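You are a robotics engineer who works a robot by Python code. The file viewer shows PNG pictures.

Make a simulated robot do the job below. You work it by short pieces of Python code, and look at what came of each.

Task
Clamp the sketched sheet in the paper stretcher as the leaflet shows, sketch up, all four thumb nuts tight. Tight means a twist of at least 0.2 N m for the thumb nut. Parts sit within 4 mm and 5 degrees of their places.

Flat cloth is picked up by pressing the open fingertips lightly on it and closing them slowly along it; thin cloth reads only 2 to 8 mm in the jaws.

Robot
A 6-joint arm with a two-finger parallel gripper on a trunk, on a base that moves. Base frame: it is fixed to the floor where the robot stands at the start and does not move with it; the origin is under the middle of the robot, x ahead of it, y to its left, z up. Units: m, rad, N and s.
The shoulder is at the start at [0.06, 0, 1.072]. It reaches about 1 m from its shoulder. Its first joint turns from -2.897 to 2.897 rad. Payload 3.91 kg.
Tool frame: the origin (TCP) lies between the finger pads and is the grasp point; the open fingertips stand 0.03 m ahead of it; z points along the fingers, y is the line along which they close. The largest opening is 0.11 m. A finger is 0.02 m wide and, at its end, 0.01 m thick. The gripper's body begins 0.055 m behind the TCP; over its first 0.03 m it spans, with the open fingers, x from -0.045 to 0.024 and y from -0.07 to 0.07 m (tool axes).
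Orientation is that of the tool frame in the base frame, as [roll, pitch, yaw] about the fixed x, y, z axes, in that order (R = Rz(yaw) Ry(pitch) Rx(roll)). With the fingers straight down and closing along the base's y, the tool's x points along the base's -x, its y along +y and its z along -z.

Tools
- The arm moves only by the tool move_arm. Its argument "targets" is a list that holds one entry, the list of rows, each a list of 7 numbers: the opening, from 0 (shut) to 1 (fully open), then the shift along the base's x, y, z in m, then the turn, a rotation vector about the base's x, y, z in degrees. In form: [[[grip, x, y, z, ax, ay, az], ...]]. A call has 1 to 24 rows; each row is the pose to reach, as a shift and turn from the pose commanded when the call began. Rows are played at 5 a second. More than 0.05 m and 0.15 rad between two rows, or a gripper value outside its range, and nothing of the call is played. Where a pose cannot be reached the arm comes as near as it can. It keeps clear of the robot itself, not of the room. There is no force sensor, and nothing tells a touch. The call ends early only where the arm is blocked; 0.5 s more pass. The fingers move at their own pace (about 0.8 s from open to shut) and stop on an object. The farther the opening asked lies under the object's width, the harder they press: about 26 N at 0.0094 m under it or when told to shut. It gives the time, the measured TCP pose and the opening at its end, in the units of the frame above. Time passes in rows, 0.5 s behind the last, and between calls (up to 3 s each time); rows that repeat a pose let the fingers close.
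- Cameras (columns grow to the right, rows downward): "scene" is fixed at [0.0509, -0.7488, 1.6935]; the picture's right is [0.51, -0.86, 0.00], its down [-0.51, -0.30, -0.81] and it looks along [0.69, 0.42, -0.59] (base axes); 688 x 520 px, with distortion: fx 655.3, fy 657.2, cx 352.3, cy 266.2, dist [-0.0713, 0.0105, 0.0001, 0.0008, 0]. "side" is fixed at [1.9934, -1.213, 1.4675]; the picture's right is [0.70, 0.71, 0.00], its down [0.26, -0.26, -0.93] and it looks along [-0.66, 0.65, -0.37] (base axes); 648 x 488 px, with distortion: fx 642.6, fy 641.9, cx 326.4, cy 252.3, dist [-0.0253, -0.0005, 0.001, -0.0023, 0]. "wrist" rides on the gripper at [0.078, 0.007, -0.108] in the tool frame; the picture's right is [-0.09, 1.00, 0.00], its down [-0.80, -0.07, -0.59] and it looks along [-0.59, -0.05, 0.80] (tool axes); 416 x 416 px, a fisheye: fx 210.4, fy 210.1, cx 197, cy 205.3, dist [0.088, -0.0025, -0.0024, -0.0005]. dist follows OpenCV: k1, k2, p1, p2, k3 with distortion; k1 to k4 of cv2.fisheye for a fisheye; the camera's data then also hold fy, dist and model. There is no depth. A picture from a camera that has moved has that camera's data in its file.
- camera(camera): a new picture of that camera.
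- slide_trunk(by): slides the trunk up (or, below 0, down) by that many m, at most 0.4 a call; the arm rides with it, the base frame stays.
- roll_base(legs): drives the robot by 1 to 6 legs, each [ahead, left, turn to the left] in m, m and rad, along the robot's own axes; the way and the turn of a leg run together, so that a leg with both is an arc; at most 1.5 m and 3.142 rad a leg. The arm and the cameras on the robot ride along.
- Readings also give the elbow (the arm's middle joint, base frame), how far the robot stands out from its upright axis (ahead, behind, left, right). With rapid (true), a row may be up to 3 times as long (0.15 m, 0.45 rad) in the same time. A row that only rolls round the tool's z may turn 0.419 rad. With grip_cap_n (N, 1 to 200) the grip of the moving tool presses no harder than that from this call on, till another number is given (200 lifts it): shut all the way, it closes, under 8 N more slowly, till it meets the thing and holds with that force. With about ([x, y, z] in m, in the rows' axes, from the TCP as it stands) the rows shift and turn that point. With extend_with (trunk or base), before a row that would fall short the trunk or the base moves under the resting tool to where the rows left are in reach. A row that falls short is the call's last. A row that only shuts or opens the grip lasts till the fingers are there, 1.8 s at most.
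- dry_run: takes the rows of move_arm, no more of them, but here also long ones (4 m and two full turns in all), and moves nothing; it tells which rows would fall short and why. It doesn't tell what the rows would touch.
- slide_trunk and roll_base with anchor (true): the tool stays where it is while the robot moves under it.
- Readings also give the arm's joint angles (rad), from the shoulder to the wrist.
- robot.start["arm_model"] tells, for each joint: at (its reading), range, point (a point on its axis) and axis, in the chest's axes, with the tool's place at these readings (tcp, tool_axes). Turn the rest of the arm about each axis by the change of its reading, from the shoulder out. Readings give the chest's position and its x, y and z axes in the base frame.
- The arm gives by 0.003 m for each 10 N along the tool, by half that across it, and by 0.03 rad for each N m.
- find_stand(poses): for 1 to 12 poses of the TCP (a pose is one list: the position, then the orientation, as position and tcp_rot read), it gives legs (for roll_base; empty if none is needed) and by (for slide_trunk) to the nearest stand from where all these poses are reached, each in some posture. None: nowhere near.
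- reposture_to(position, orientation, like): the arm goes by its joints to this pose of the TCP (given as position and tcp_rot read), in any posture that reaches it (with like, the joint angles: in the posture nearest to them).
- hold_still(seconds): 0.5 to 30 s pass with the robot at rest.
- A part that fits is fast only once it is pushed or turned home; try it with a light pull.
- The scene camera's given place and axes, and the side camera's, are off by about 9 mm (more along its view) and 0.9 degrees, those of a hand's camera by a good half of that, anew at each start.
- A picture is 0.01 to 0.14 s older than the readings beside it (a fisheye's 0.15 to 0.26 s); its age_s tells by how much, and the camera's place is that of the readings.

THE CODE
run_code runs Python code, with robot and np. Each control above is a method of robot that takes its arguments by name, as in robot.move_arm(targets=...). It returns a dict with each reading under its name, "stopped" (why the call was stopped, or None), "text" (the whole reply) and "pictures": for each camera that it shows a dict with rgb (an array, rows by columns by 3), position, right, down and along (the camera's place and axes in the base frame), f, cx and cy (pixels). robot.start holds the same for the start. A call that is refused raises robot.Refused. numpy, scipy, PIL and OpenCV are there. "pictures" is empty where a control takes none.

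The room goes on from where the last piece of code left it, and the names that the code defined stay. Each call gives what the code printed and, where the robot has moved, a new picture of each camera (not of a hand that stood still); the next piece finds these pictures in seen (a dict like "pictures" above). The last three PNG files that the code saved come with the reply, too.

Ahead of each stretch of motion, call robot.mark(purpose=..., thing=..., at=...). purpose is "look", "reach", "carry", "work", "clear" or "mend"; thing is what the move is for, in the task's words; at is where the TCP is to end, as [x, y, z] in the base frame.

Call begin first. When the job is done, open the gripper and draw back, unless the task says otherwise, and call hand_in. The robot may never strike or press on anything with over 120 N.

Request:
begin()

```text
The code runs in /workdir/runs/start0.
time: 0.0
position: [0.1566, -0.4395, 1.1345]
tcp_rot: [3.141, 0.002, -3.141]
grip_width: 0.11
joint angles: [1.21, 0.377, 0.0, 1.482, 0.0, 1.283, -1.21]
elbow: [0.0989, -0.1059, 1.4915]
trunk travel left (down, up): [-0.487, 0.053]
robot x, y, heading: [-0.0033, 0.001, 0.001]
stands out: [0.28, 0.28, 0.28, 0.509]
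chest position: [0.0007, -0.0021, 1.0723]
chest axes: [[1.0, 0.0, 0.0001], [0.0, 1.0, 0.0013], [-0.0001, -0.0013, 1.0]]
at 0 s; pictures: scene, wrist, side
```

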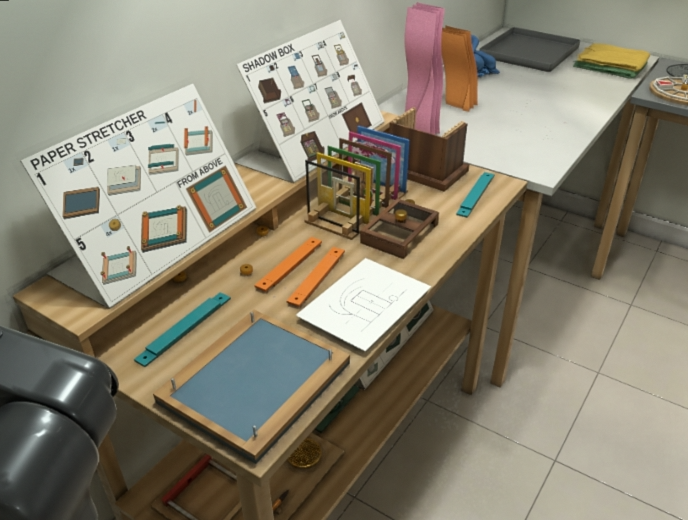

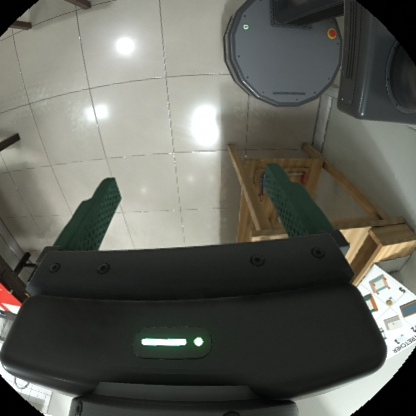

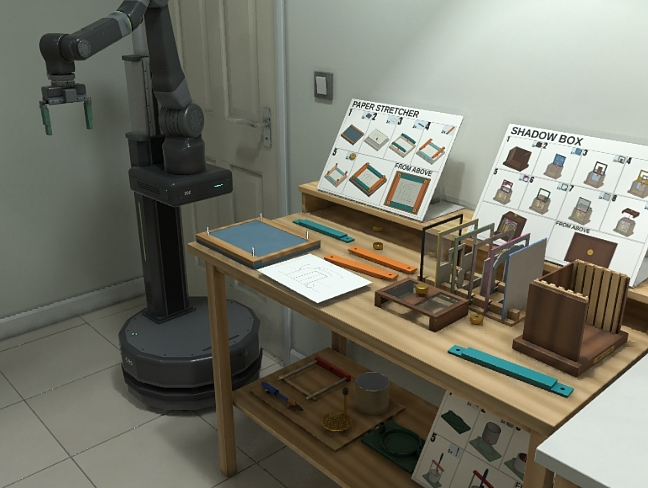

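```python
import numpy as np, cv2, os
from PIL import Image
print(os.getcwd())
S=robot.start
print(S.keys())
for k,v in S['pictures'].items():
    print(k,{a:(b if a!='rgb' else b.shape) for a,b in v.items()})
print(S['arm_model'])
def crop(img,x0,y0,x1,y1,s,name):
    c=img[y0:y1,x0:x1]
    c=cv2.resize(c,None,fx=s,fy=s,interpolation=cv2.INTER_CUBIC)
    Image.fromarray(c).save(name)
sc=S['pictures']['scene']['rgb']; sd=S['pictures']['side']['rgb']
crop(sc,10,70,270,320,4,'a.png')
crop(sc,110,190,450,480,3,'b.png')
crop(sd,180,90,480,330,4,'c.png')
print(S['text'])
```

```text
/workdir/runs/start0
dict_keys(['stopped', 'text', 'time', 'position', 'tcp_rot', 'grip_width', 'joint angles', 'elbow', 'trunk travel left (down, up)', 'robot x, y, heading', 'stands out', 'chest position', 'chest axes', 'pictures', 'arm_model'])
scene {'position': array([ 0.0509, -0.7488,  1.6935]), 'right': array([ 0.5147, -0.8574,  0.    ]), 'down': array([-0.5063, -0.3039, -0.8071]), 'along': array([ 0.692 ,  0.4154, -0.5905]), 'f': 655.3, 'cx': 352.3, 'cy': 266.2, 'fy': 657.2, 'dist': array([-0.0713,  0.0105,  0.0001,  0.0008,  0.    ]), 'model': 'radial', 'age_s': 0.054, 'rgb': (520, 688, 3)}
wrist {'position': array([ 0.0763, -0.432 ,  1.2426]), 'right': array([0.0891, 0.996 , 0.0018]), 'down': array([ 0.8005, -0.0728,  0.5949]), 'along': array([ 0.5927, -0.0515, -0.8038]), 'f': 210.4, 'cx': 197.0, 'cy': 205.3, 'fy': 210.1, 'dist': array([ 0.088 , -0.0025, -0.0024, -0.0005]), 'model': 'fisheye', 'age_s': 0.22, 'rgb': (416, 416, 3)}
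side {'position': array([ 1.9934, -1.213 ,  1.4675]), 'right': array([0.6991, 0.715 , 0.    ]), 'down': array([ 0.2641, -0.2582, -0.9293]), 'along': array([-0.6645,  0.6496, -0.3694]), 'f': 642.6, 'cx': 326.4, 'cy': 252.3, 'fy': 641.9, 'dist': array([-0.0253, -0.0005,  0.001 , -0.0023,  0.    ]), 'model': 'radial', 'age_s': 0.08, 'rgb': (488, 648, 3)}
{'at': [1.20934, 0.37734, 0.0, 1.48178, -0.00017, 1.28229, -1.20934], 'range': [[-2.86234, 2.86234], [-1.46608, 2.05949], [0.0, 0.0], [0.03491, 2.6529], [-2.86234, 2.86234], [-2.00713, 2.00713], [-3.00197, 3.00197]], 'point': [[0.0601, 0.0011, -0.1799], [0.0601, 0.0014, 0.0001], [0.0769, -0.0429, 0.1201], [0.0998, -0.1028, 0.4184], [0.1338, -0.1929, 0.3378], [0.1559, -0.4356, 0.2686], [0.1559, -0.4357, 0.1986]], 'axis': [[-0.0001, -0.0013, -1.0], [0.9354, 0.3537, -0.0006], [0.0, 0.0, 0.0], [0.9354, 0.3537, -0.0006], [0.339, -0.8972, -0.2831], [0.9354, 0.3537, -0.0007], [-0.0001, -0.0016, -1.0]], 'slides': [False, False, False, False, False, False, False], 'tcp': [0.1559, -0.4359, 0.0636], 'tool_axes': [[-1.0, -0.0001, 0.0001], [-0.0001, 1.0, -0.0016], [-0.0001, -0.0016, -1.0]]}
time: 0.0
position: [0.1566, -0.4395, 1.1345]
tcp_rot: [3.141, 0.002, -3.141]
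grip_width: 0.11
joint angles: [1.21, 0.377, 0.0, 1.482, 0.0, 1.283, -1.21]
elbow: [0.0989, -0.1059, 1.4915]
trunk travel left (down, up): [-0.487, 0.053]
robot x, y, heading: [-0.0033, 0.001, 0.001]
stands out: [0.28, 0.28, 0.28, 0.509]
chest position: [0.0007, -0.0021, 1.0723]
chest axes: [[1.0, 0.0, 0.0001], [0.0, 1.0, 0.0013], [-0.0001, -0.0013, 1.0]]
at 0 s; pictures: a.png, b.png, c.png
```

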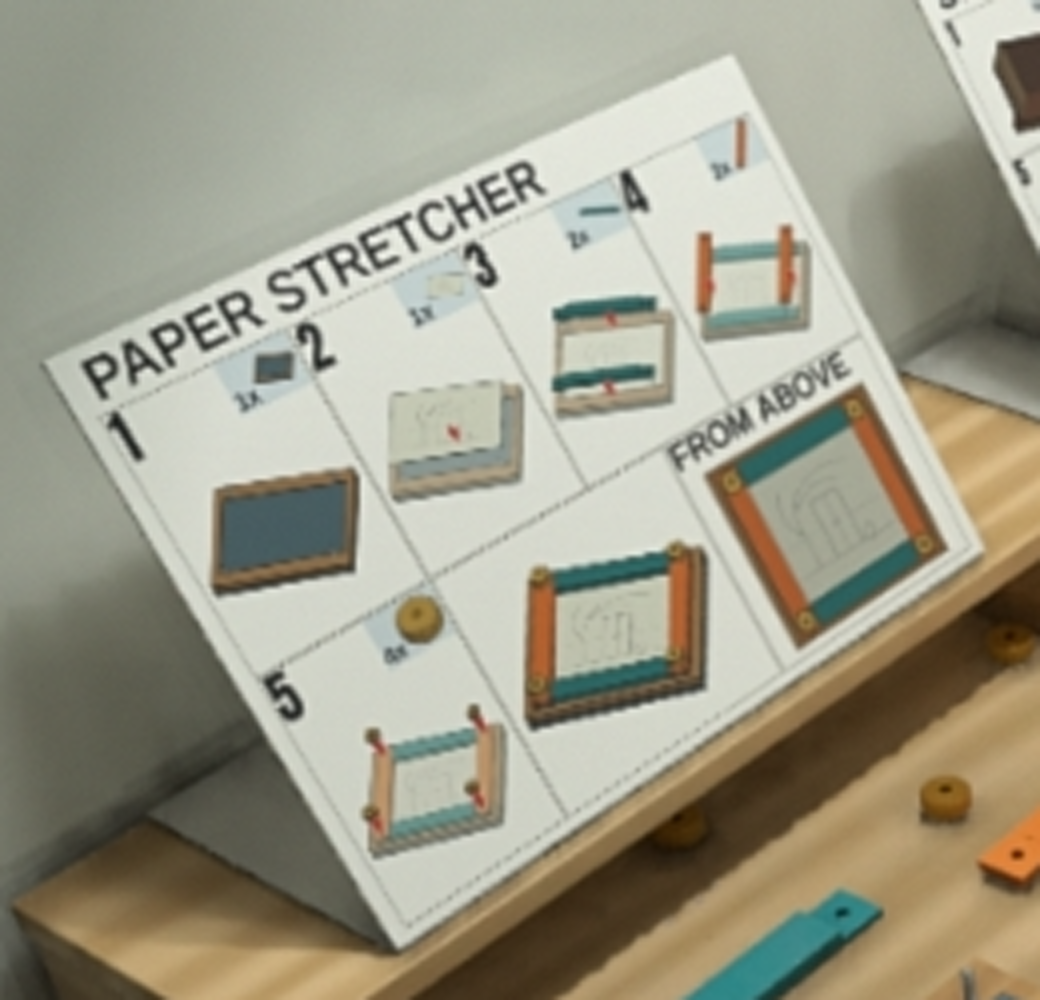

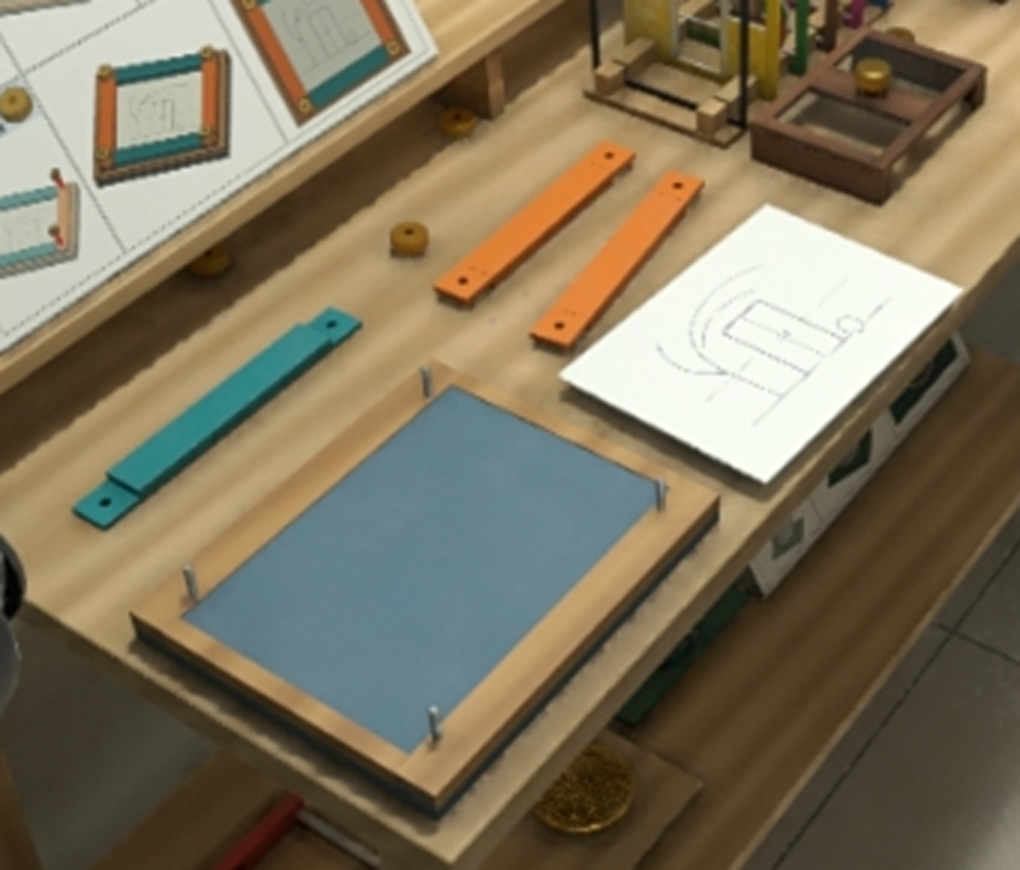

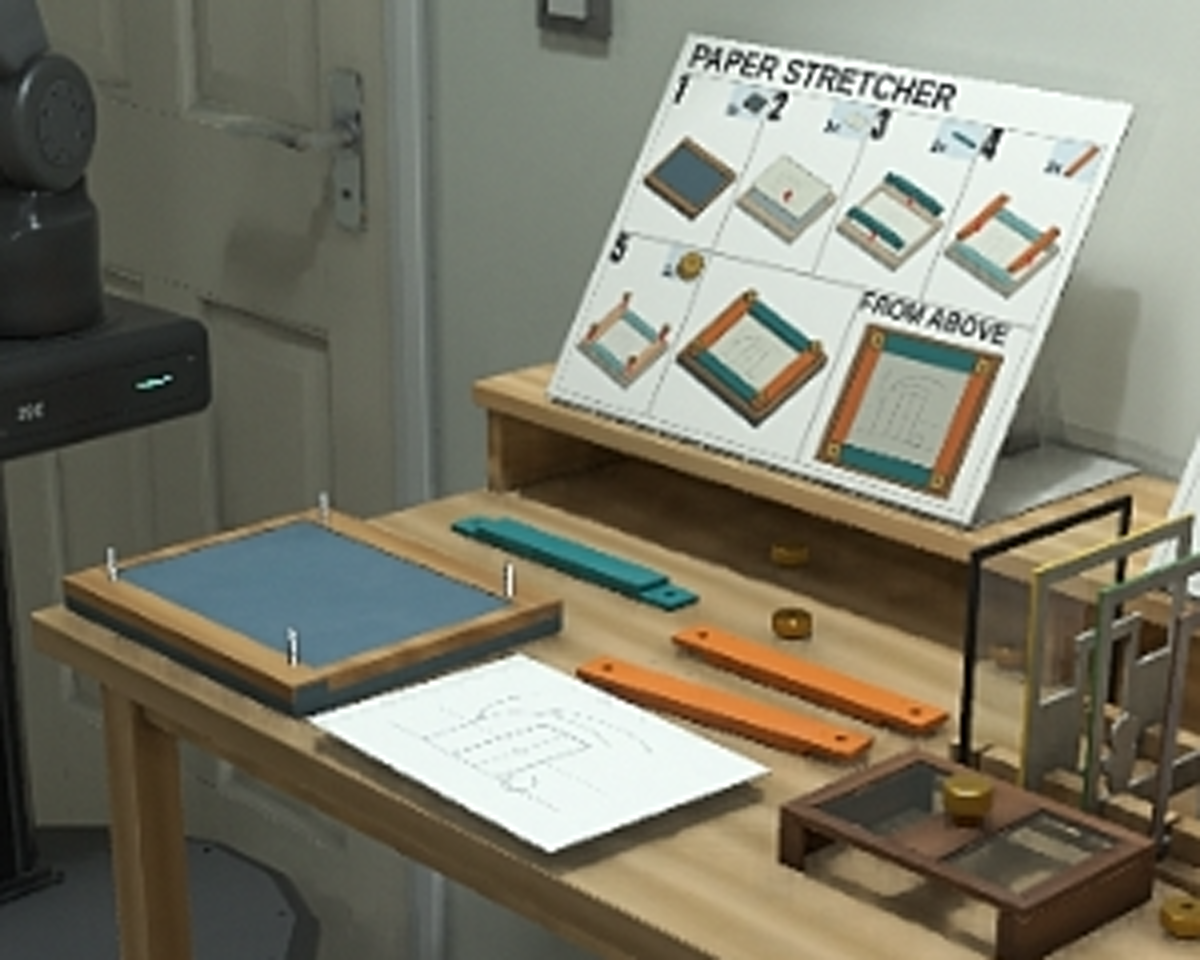

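```python
A=[];B=[]
for i in range(6):
    A.append(robot.camera(camera='scene')['pictures']['scene']['rgb'].astype(float))
    B.append(robot.camera(camera='side')['pictures']['side']['rgb'].astype(float))
print(np.abs(A[0]-A[1]).mean(),np.abs(B[0]-B[1]).mean())
sc=np.mean(A,0).round().astype(np.uint8); sd=np.mean(B,0).round().astype(np.uint8)
sc0=sc.copy(); sd0=sd.copy()
crop(sc,280,140,540,370,4,'a.png')
crop(sd,360,230,648,430,4,'b.png')
crop(sd,180,200,430,320,5,'c.png')
```

```text
0.8086128503279666 0.8063060783916886
at 0 s; pictures: a.png, b.png, c.png
```

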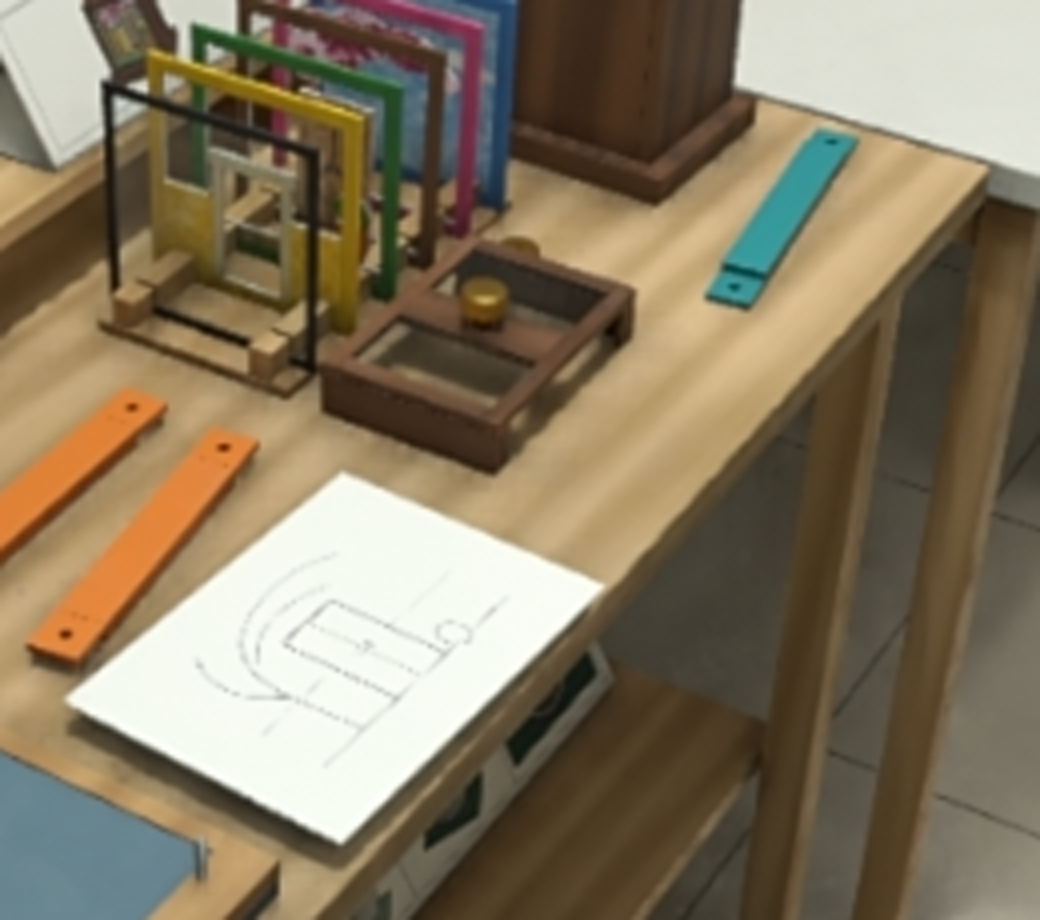

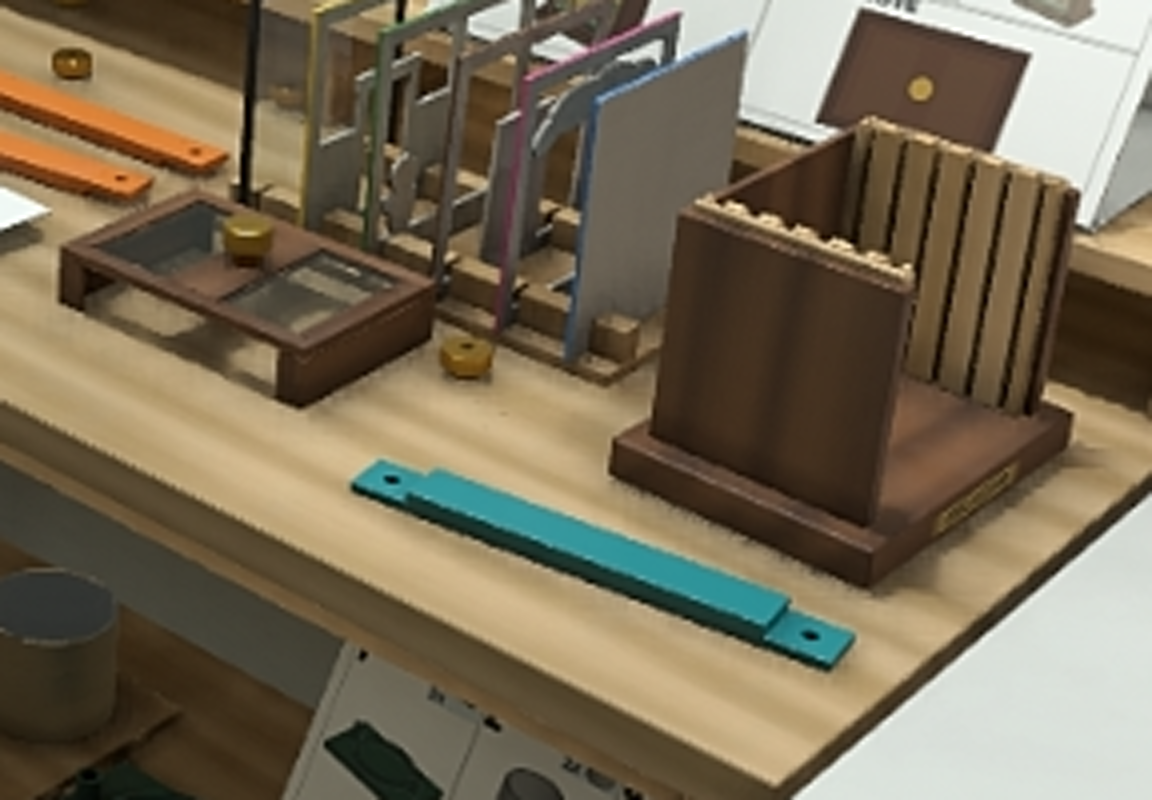

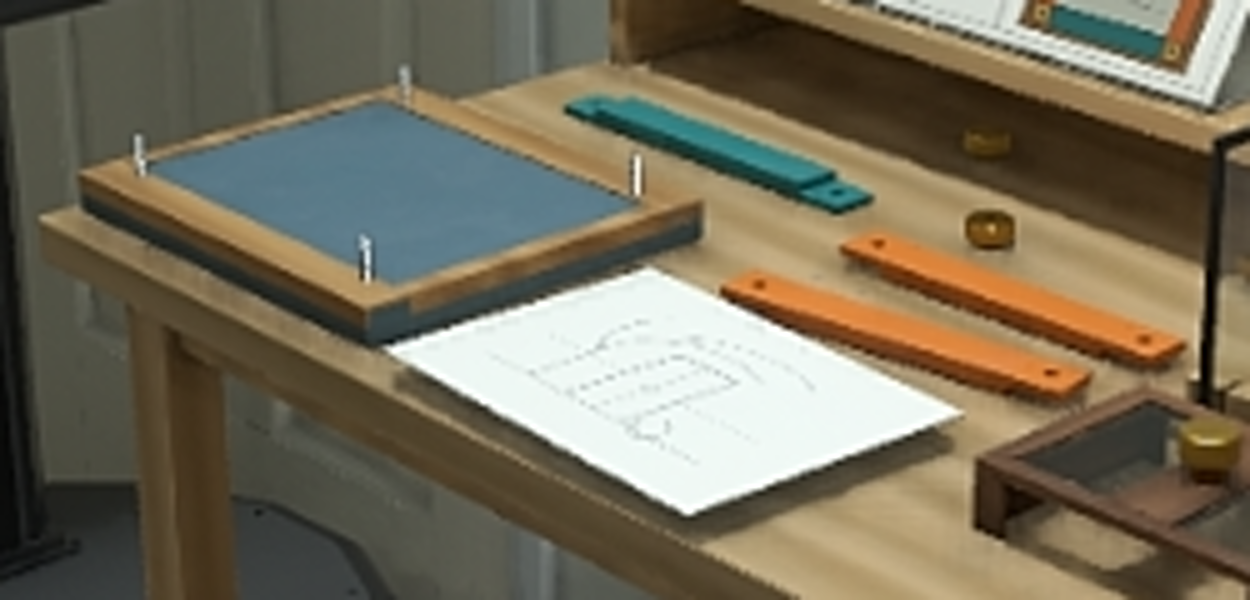

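```python
from scipy.spatial.transform import Rotation as Rot
from scipy.optimize import least_squares
class Cam:
    def __init__(s,p):
        s.pos=np.array(p['position'],float)
        R=np.array([p['right'],p['down'],p['along']],float)
        u,_,vt=np.linalg.svd(R); s.R=u@vt
        s.K=np.array([[p['f'],0,p['cx']],[0,p.get('fy',p['f']),p['cy']],[0,0,1.]])
        s.d=np.array(p['dist'],float); s.fish=p['model']=='fisheye'
        s.rgb=p.get('rgb')
    def proj(s,P):
        P=np.atleast_2d(np.array(P,float)); Q=(P-s.pos)@s.R.T
        if s.fish:
            r=np.hypot(Q[:,0],Q[:,1]); th=np.arctan2(r,Q[:,2]); k=s.d
            td=th*(1+k[0]*th**2+k[1]*th**4+k[2]*th**6+k[3]*th**8)
            x=Q[:,0]/np.maximum(r,1e-12)*td; y=Q[:,1]/np.maximum(r,1e-12)*td
            return np.c_[s.K[0,0]*x+s.K[0,2],s.K[1,1]*y+s.K[1,2]]
        return cv2.projectPoints(Q,np.zeros(3),np.zeros(3),s.K,s.d)[0].reshape(-1,2)
    def ray(s,uv):
        uv=np.atleast_2d(np.array(uv,float))
        if s.fish:
            x=(uv[:,0]-s.K[0,2])/s.K[0,0]; y=(uv[:,1]-s.K[1,2])/s.K[1,1]
            td=np.hypot(x,y); th=td.copy(); k=s.d
            for _ in range(20):
                f=th*(1+k[0]*th**2+k[1]*th**4+k[2]*th**6+k[3]*th**8)-td
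                df=1+3*k[0]*th**2+5*k[1]*th**4+7*k[2]*th**6+9*k[3]*th**8
                th=th-f/df
            D=np.c_[x/np.maximum(td,1e-12)*np.sin(th),y/np.maximum(td,1e-12)*np.sin(th),np.cos(th)]
        else:
            n=cv2.undistortPoints(uv.reshape(-1,1,2),s.K,s.d).reshape(-1,2)
            D=np.c_[n,np.ones(len(n))]; D/=np.linalg.norm(D,axis=1)[:,None]
        return D@s.R
    def onz(s,uv,z):
        D=s.ray(uv); t=(z-s.pos[2])/D[:,2]
        return s.pos+D*t[:,None]
def tri(obs):
    A=np.zeros((3,3));b=np.zeros(3)
    for c,uv in obs:
        d=c.ray(uv)[0]; M=np.eye(3)-np.outer(d,d); A+=M; b+=M@c.pos
    P=np.linalg.solve(A,b)
    return P,[ (c.proj(P)[0]-uv).round(1) for c,uv in obs]
CS=Cam(S['pictures']['scene']); CD=Cam(S['pictures']['side'])
def un(x0,y0,s,u,v): return np.array([x0+(u+.5)/s-.5,y0+(v+.5)/s-.5])
b=lambda u,v: un(110,190,3,u,v)
a2=lambda u,v: un(280,140,4,u,v)
c5=lambda u,v: un(180,200,5,u,v)
b4=lambda u,v: un(360,230,4,u,v)
pts={
'board_c_nearL':(b(438,797),c5(80,175)),
'board_c_nearR':(b(719,495),c5(368,308)),
'board_c_farR':(b(436,360),c5(702,203)),
'board_c_farL':(b(131,612),c5(398,85)),
'stud_nL_base':(b(435,740),c5(141,175)),
'stud_nL_top':(b(433,709),c5(138,137)),
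'stud_nR_base':(b(660,509),c5(367,280)),
'stud_nR_top':(b(661,481),c5(365,238)),
'stud_fR_base':(b(428,395),c5(637,195)),
'stud_fR_top':(b(425,368),c5(637,155)),
'stud_fL_base':(b(193,598),c5(406,102)),
'stud_fL_top':(b(187,567),c5(404,68)),
'sheet_nL':(a2(342,843),c5(386,349)),
'sheet_nR':(a2(603,586),c5(688,515)),
'sheet_fR':(a2(342,473),c5(964,411)),
'sheet_fL':(a2(67,701),c5(648,268)),
'or1_hL':(b(463,281),c5(878,244)),
'or1_hR':(a2(132,407),c5(1144,340)),
'or2_hL':(a2(66,634),c5(759,285)),
'or2_hR':(a2(223,447),c5(1051,373)),
'teal1_hR':(b(331,324),c5(836,192)),
'teal1_hL':(b(105,502),c5(590,104)),
'teal2_hL':(a2(734,287),b4(391,480)),
'teal2_hR':(a2(830,142),b4(809,635)),
'nutA':(b(409,233),c5(990,219)),
'nutB':(b(209,255),c5(987,135)),
'nutD':(a2(520,245),b4(466,345)),
'table_nL':(b(452,865),c5(40,216)),
'table_nR':(a2(987,168),b4(778,785)),
'knob':(a2(484,293),b4(247,228)),
}
P0={}
for k,(p,q) in pts.items():
    P,e=tri([(CS,p),(CD,q)]); P0[k]=P; print(k,P.round(4),e)
```

```text
board_c_nearL [ 0.5276 -0.2885  0.8506] [array([1.4, 2.3]), array([ 1.1, -1. ])]
board_c_nearR [ 0.7965 -0.2969  0.8513] [array([1. , 1.7]), array([ 1., -1.])]
board_c_farR [ 0.806  -0.0723  0.8529] [array([1.1, 2.2]), array([ 1.1, -1.4])]
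board_c_farL [ 0.5338 -0.064   0.8551] [array([1.7, 3.5]), array([ 1.4, -1.7])]
stud_nL_base [ 0.5551 -0.2659  0.8525] [array([1.5, 2.6]), array([ 1.3, -1.2])]
stud_nL_top [ 0.5565 -0.2665  0.8759] [array([1.7, 2.9]), array([ 1.4, -1.3])]
stud_nR_base [ 0.7667 -0.2735  0.8518] [array([1.1, 2. ]), array([ 1.1, -1.1])]
stud_nR_top [ 0.7672 -0.2743  0.8752] [array([1.1, 1.9]), array([ 1.1, -1.1])]
stud_fR_base [ 0.7741 -0.0909  0.854 ] [array([1.2, 2.4]), array([ 1.2, -1.5])]
stud_fR_top [ 0.7741 -0.0909  0.8772] [array([1.1, 2.3]), array([ 1.1, -1.4])]
stud_fL_base [ 0.5629 -0.0832  0.854 ] [array([1.1, 2.2]), array([ 1. , -1.1])]
stud_fL_top [ 0.564  -0.0834  0.8767] [array([1.5, 3. ]), array([ 1.3, -1.5])]
sheet_nL [ 0.8289 -0.3118  0.8431] [array([0.9, 1.6]), array([ 1., -1.])]
sheet_nR [ 1.0675 -0.3325  0.8431] [array([0.9, 1.6]), array([ 1.2, -1.3])]
sheet_fR [ 1.0812 -0.1656  0.8457] [array([0.8, 1.7]), array([ 1.1, -1.4])]
sheet_fL [ 0.8426 -0.1467  0.8455] [array([1.1, 2.2]), array([ 1.2, -1.4])]
or1_hL [ 0.895  -0.0262  0.8413] [array([1. , 2.2]), array([ 1.1, -1.5])]
or1_hR [ 1.079  -0.0271  0.8415] [array([0.9, 2.2]), array([ 1.3, -1.8])]
or2_hL [ 0.8906 -0.1122  0.8402] [array([1.1, 2.2]), array([ 1.2, -1.5])]
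or2_hR [ 1.0734 -0.0926  0.8411] [array([0.9, 1.9]), array([ 1.2, -1.6])]
teal1_hR [0.8132 0.0265 0.8363] [array([1.1, 2.5]), array([ 1.2, -1.6])]
teal1_hL [0.6021 0.0301 0.8376] [array([1.6, 3.4]), array([ 1.4, -1.8])]
teal2_hL [ 1.3946 -0.2678  0.8345] [array([0.7, 1.5]), array([ 1.3, -1.7])]
teal2_hR [ 1.6024 -0.2498  0.8358] [array([0.6, 1.4]), array([ 1.4, -1.9])]
nutA [0.9171 0.0396 0.8443] [array([0.9, 2.2]), array([ 1.1, -1.5])]
nutB [0.8212 0.1464 0.8437] [array([1.1, 2.6]), array([ 1.2, -1.7])]
nutD [ 1.3516 -0.139   0.8463] [array([0.7, 1.8]), array([ 1.3, -1.9])]
table_nL [ 0.5113 -0.3069  0.8258] [array([1.2, 1.9]), array([ 1. , -0.8])]
table_nR [ 1.6402 -0.3498  0.8279] [array([0.5, 1. ]), array([ 1.2, -1.5])]
knob [ 1.2308 -0.1745  0.8859] [array([0.8, 1.9]), array([ 1.3, -1.7])]
at 0 s; pictures: none, as the robot has not moved
```

```python
CW0=Cam(S['pictures']['wrist'])
def ortho(c,img,x0,x1,y0,y1,z,ppm,grid=0.1):
    xs=np.arange(x0,x1,1/ppm); ys=np.arange(y1,y0,-1/ppm)
    X,Y=np.meshgrid(xs,ys); P=np.c_[X.ravel(),Y.ravel(),np.full(X.size,z)]
    uv=c.proj(P).astype(np.float32)
    Q=(P-c.pos)@c.R.T
    if not c.fish: uv[(Q[:,2]<=0)|(np.hypot(Q[:,0],Q[:,1])>1.0*Q[:,2])]=-10
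    o=cv2.remap(img,uv[:,0].reshape(X.shape),uv[:,1].reshape(X.shape),cv2.INTER_CUBIC)
    if grid:
        for gx in np.arange(np.ceil(x0/grid),np.floor(x1/grid)+1)*grid:
            u=int(round((gx-x0)*ppm)); cv2.line(o,(u,0),(u,8),(255,0,0),1); cv2.putText(o,'%.2f'%gx,(u+2,18),0,0.35,(255,0,0),1)
            for gy in np.arange(np.ceil(y0/grid),np.floor(y1/grid)+1)*grid:
                v=int(round((y1-gy)*ppm)); cv2.drawMarker(o,(u,v),(255,0,0),cv2.MARKER_CROSS,5,1)
        for gy in np.arange(np.ceil(y0/grid),np.floor(y1/grid)+1)*grid:
            v=int(round((y1-gy)*ppm)); cv2.putText(o,'%.2f'%gy,(2,v-2),0,0.35,(255,0,0),1)
    return o
def save(im,n): Image.fromarray(im).save(n)
save(ortho(CW0,CW0.rgb,-1,2.5,-2.5,0.6,0,280,0.25),'a.png')
save(ortho(CS,sc0,0.45,1.75,-0.45,0.3,0.835,900,0.1),'b.png')
save(ortho(CD,sd0,0.45,1.75,-0.45,0.3,0.835,900,0.1),'c.png')
```

```text
at 0 s; pictures: a.png, b.png, c.png
```

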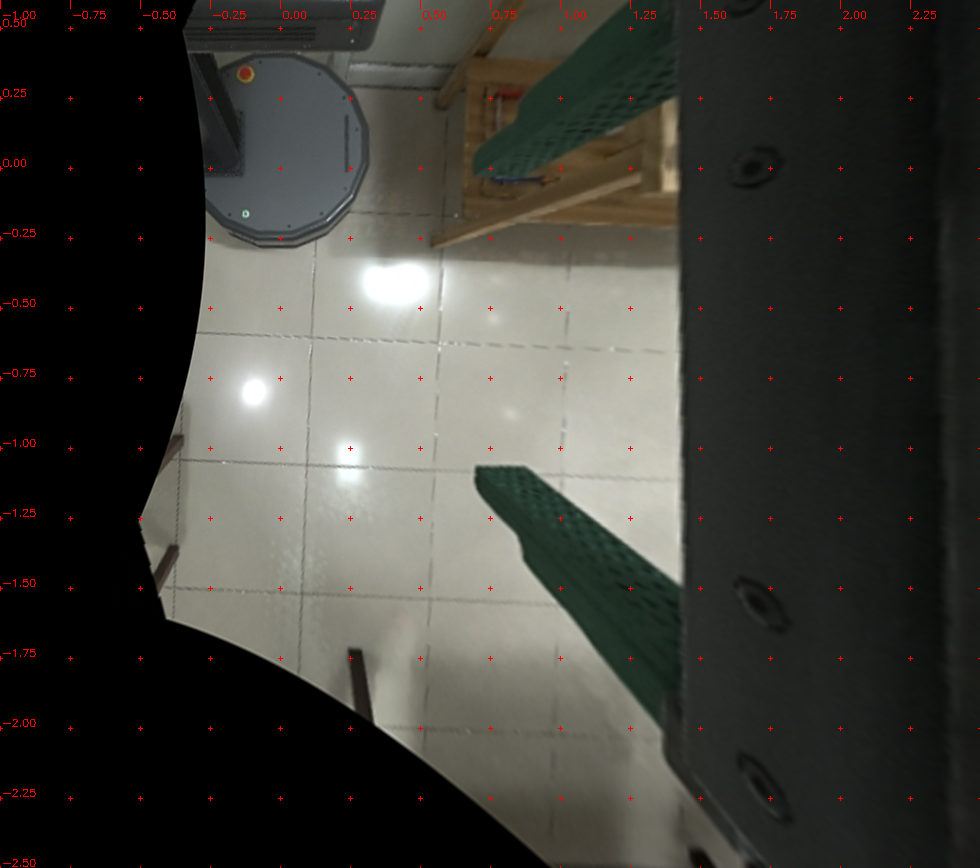

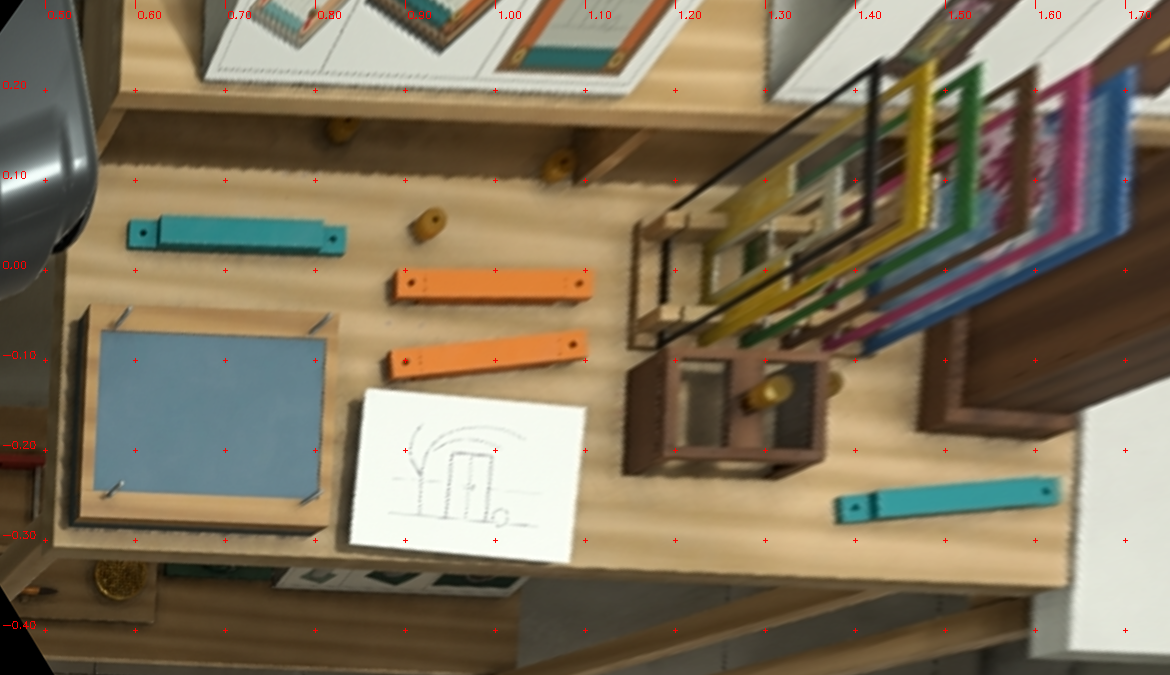

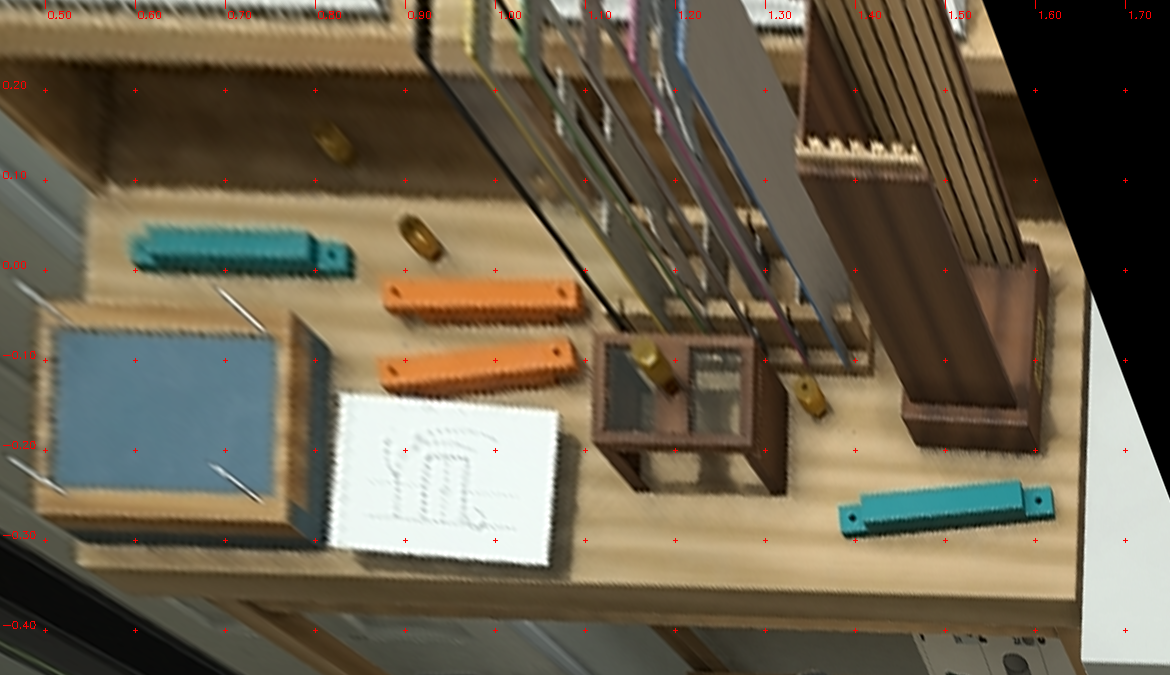

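```python
a1=lambda u,v: un(10,70,4,u,v)
c4=lambda u,v: un(180,90,4,u,v)
pts2={
'leaf_TL':(a1(42,362),c4(688,34)),
'leaf_TR':(a1(731,54),c4(1134,104)),
'leaf_BR':(a1(984,552),c4(969,523)),
'leaf_BL':(a1(398,950),c4(549,399)),
'shelf_backL':(a1(13,908),None),
'shelf_FL_top':(np.array([80.,343.]),c4(472,383)),
'nutC':(b(458,118),c4(1008,654)),
}
for k,(p,q) in pts2.items():
    if q is None: continue
    P,e=tri([(CS,p),(CD,q)]); P0[k]=P; print(k,P.round(4),e)
src=np.float32([a1(42,362),a1(731,54),a1(984,552),a1(398,950)])
W,H=1260,890
M=cv2.getPerspectiveTransform(src,np.float32([[0,0],[W,0],[W,H],[0,H]]))
save(cv2.warpPerspective(sc0,M,(W,H),flags=cv2.INTER_CUBIC),'a.png')
crop(sc0,0,250,200,420,5,'b.png')
save(ortho(CS,sc0,0.5,0.85,-0.33,-0.03,0.853,3000,0.05),'c.png')
```

```text
leaf_TL [0.6103 0.2512 1.1847] [array([1. , 3.1]), array([ 0.7, -1.7])]
leaf_TR [1.0299 0.2363 1.1848] [array([0.6, 2.7]), array([ 0.9, -2.1])]
leaf_BR [1.025  0.0887 0.9252] [array([0.7, 1.9]), array([ 0.9, -1.4])]
leaf_BL [0.6077 0.1058 0.9218] [array([1.4, 3.2]), array([ 1.2, -1.7])]
shelf_FL_top [0.5238 0.0956 0.9131] [array([-0.3, -0.7]), array([-0.2,  0.3])]
nutC [1.0571 0.1005 0.8417] [array([1.3, 3.4]), array([ 1.8, -2.7])]
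at 0 s; pictures: a.png, b.png, c.png
```

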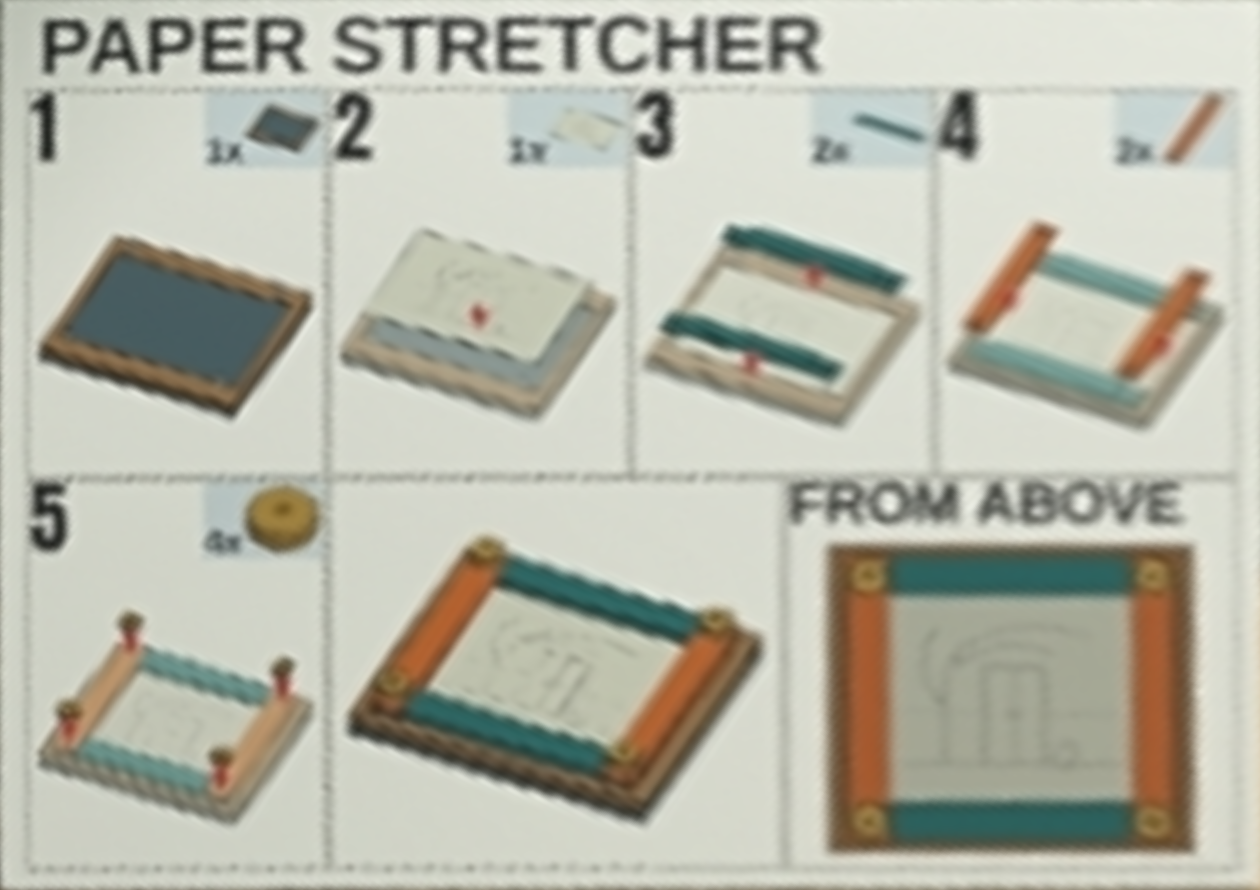

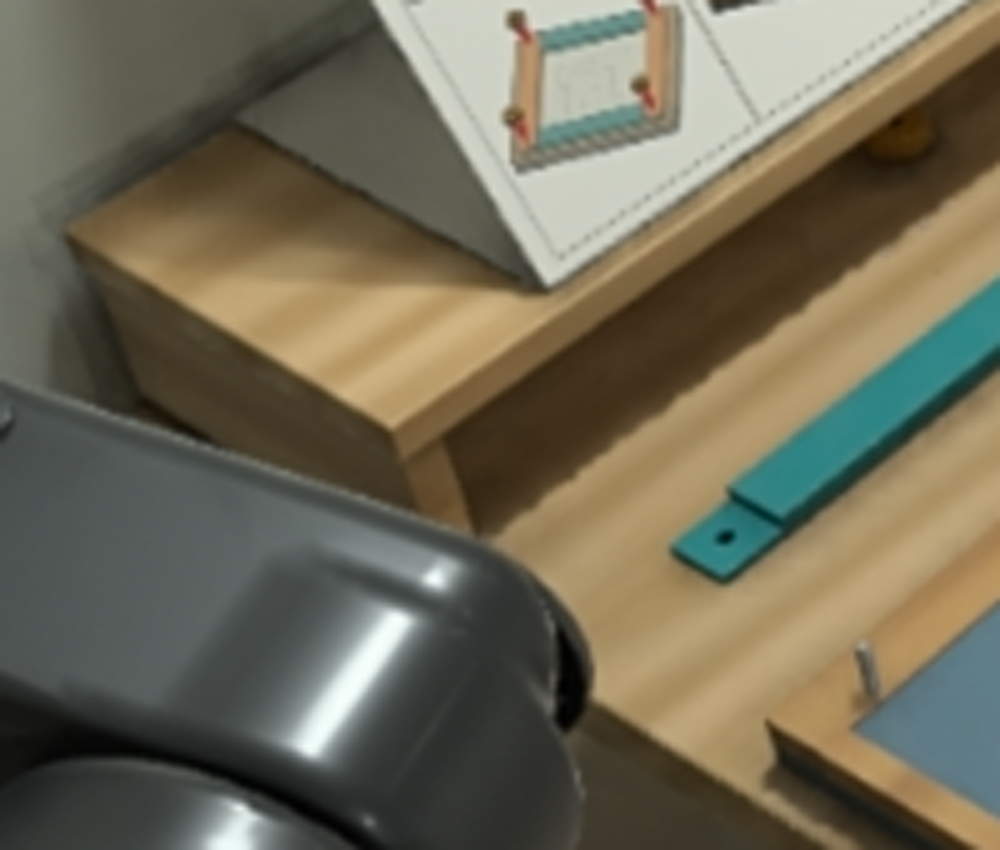

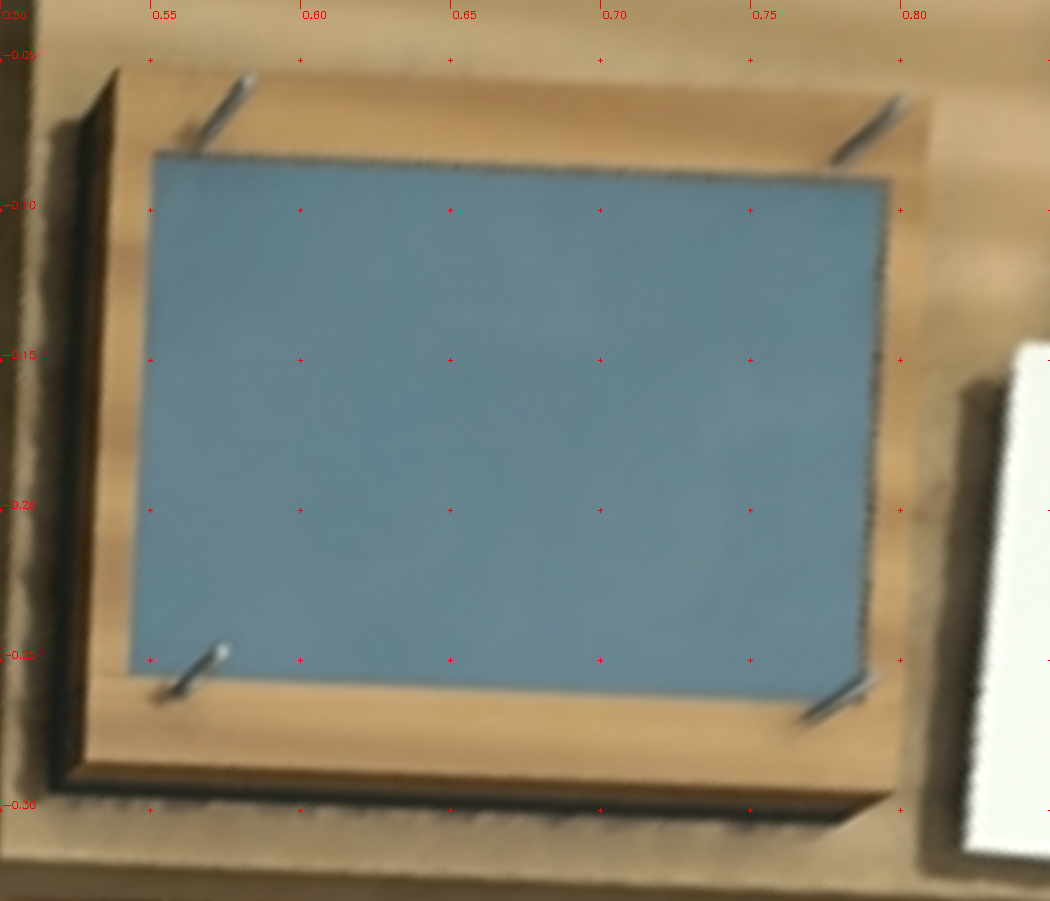

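```python
W0=np.mean([robot.camera(camera='wrist')['pictures']['wrist']['rgb'].astype(float) for i in range(4)],0).round().astype(np.uint8)
g=lambda im,ga=0.6:(255*(im/255.)**ga).astype(np.uint8)
crop(g(W0),30,140,370,290,4,'a.png')
crop(g(sd0),20,0,160,150,7,'b.png')
crop(g(sd0),100,80,280,420,3,'c.png')
def Rm(rpy): return Rot.from_euler('xyz',rpy).as_matrix()
p0=np.array(S['position']); R0=Rm(S['tcp_rot'])
for sy in(-1,1):
  for sx in (-1,1):
    for yy in (0.055,0.065):
        P=p0+R0@np.array([sx*0.01,sy*yy,0.03]); print(sx,sy,yy,CW0.proj(P).round(1),CD.proj(P).round(1))
print(R0.T@(CW0.pos-p0), (CW0.R@R0))
```

```text
-1 -1 0.055 [[130.5 198.9]] [[ 56.8 135.9]]
-1 -1 0.065 [[119.2 199.8]] [[ 53.4 136.4]]
1 -1 0.055 [[123.8 177.6]] [[ 53.9 134.9]]
1 -1 0.065 [[112.  178.9]] [[ 50.4 135.4]]
-1 1 0.055 [[266.5 188.6]] [[ 93.6 130.5]]
-1 1 0.065 [[278.5 187.8]] [[ 96.8 130.1]]
1 1 0.055 [[268.9 165.8]] [[ 90.5 129.6]]
1 1 0.065 [[281.6 165.2]] [[ 93.7 129.2]]
[ 0.08007918  0.00761175 -0.10825588] [[-0.08972072  0.99596636 -0.0010917 ]
 [-0.80164019 -0.07286541 -0.59334951]
 [-0.5910357  -0.0523606   0.8049442 ]]
at 0 s; pictures: a.png, b.png, c.png
```

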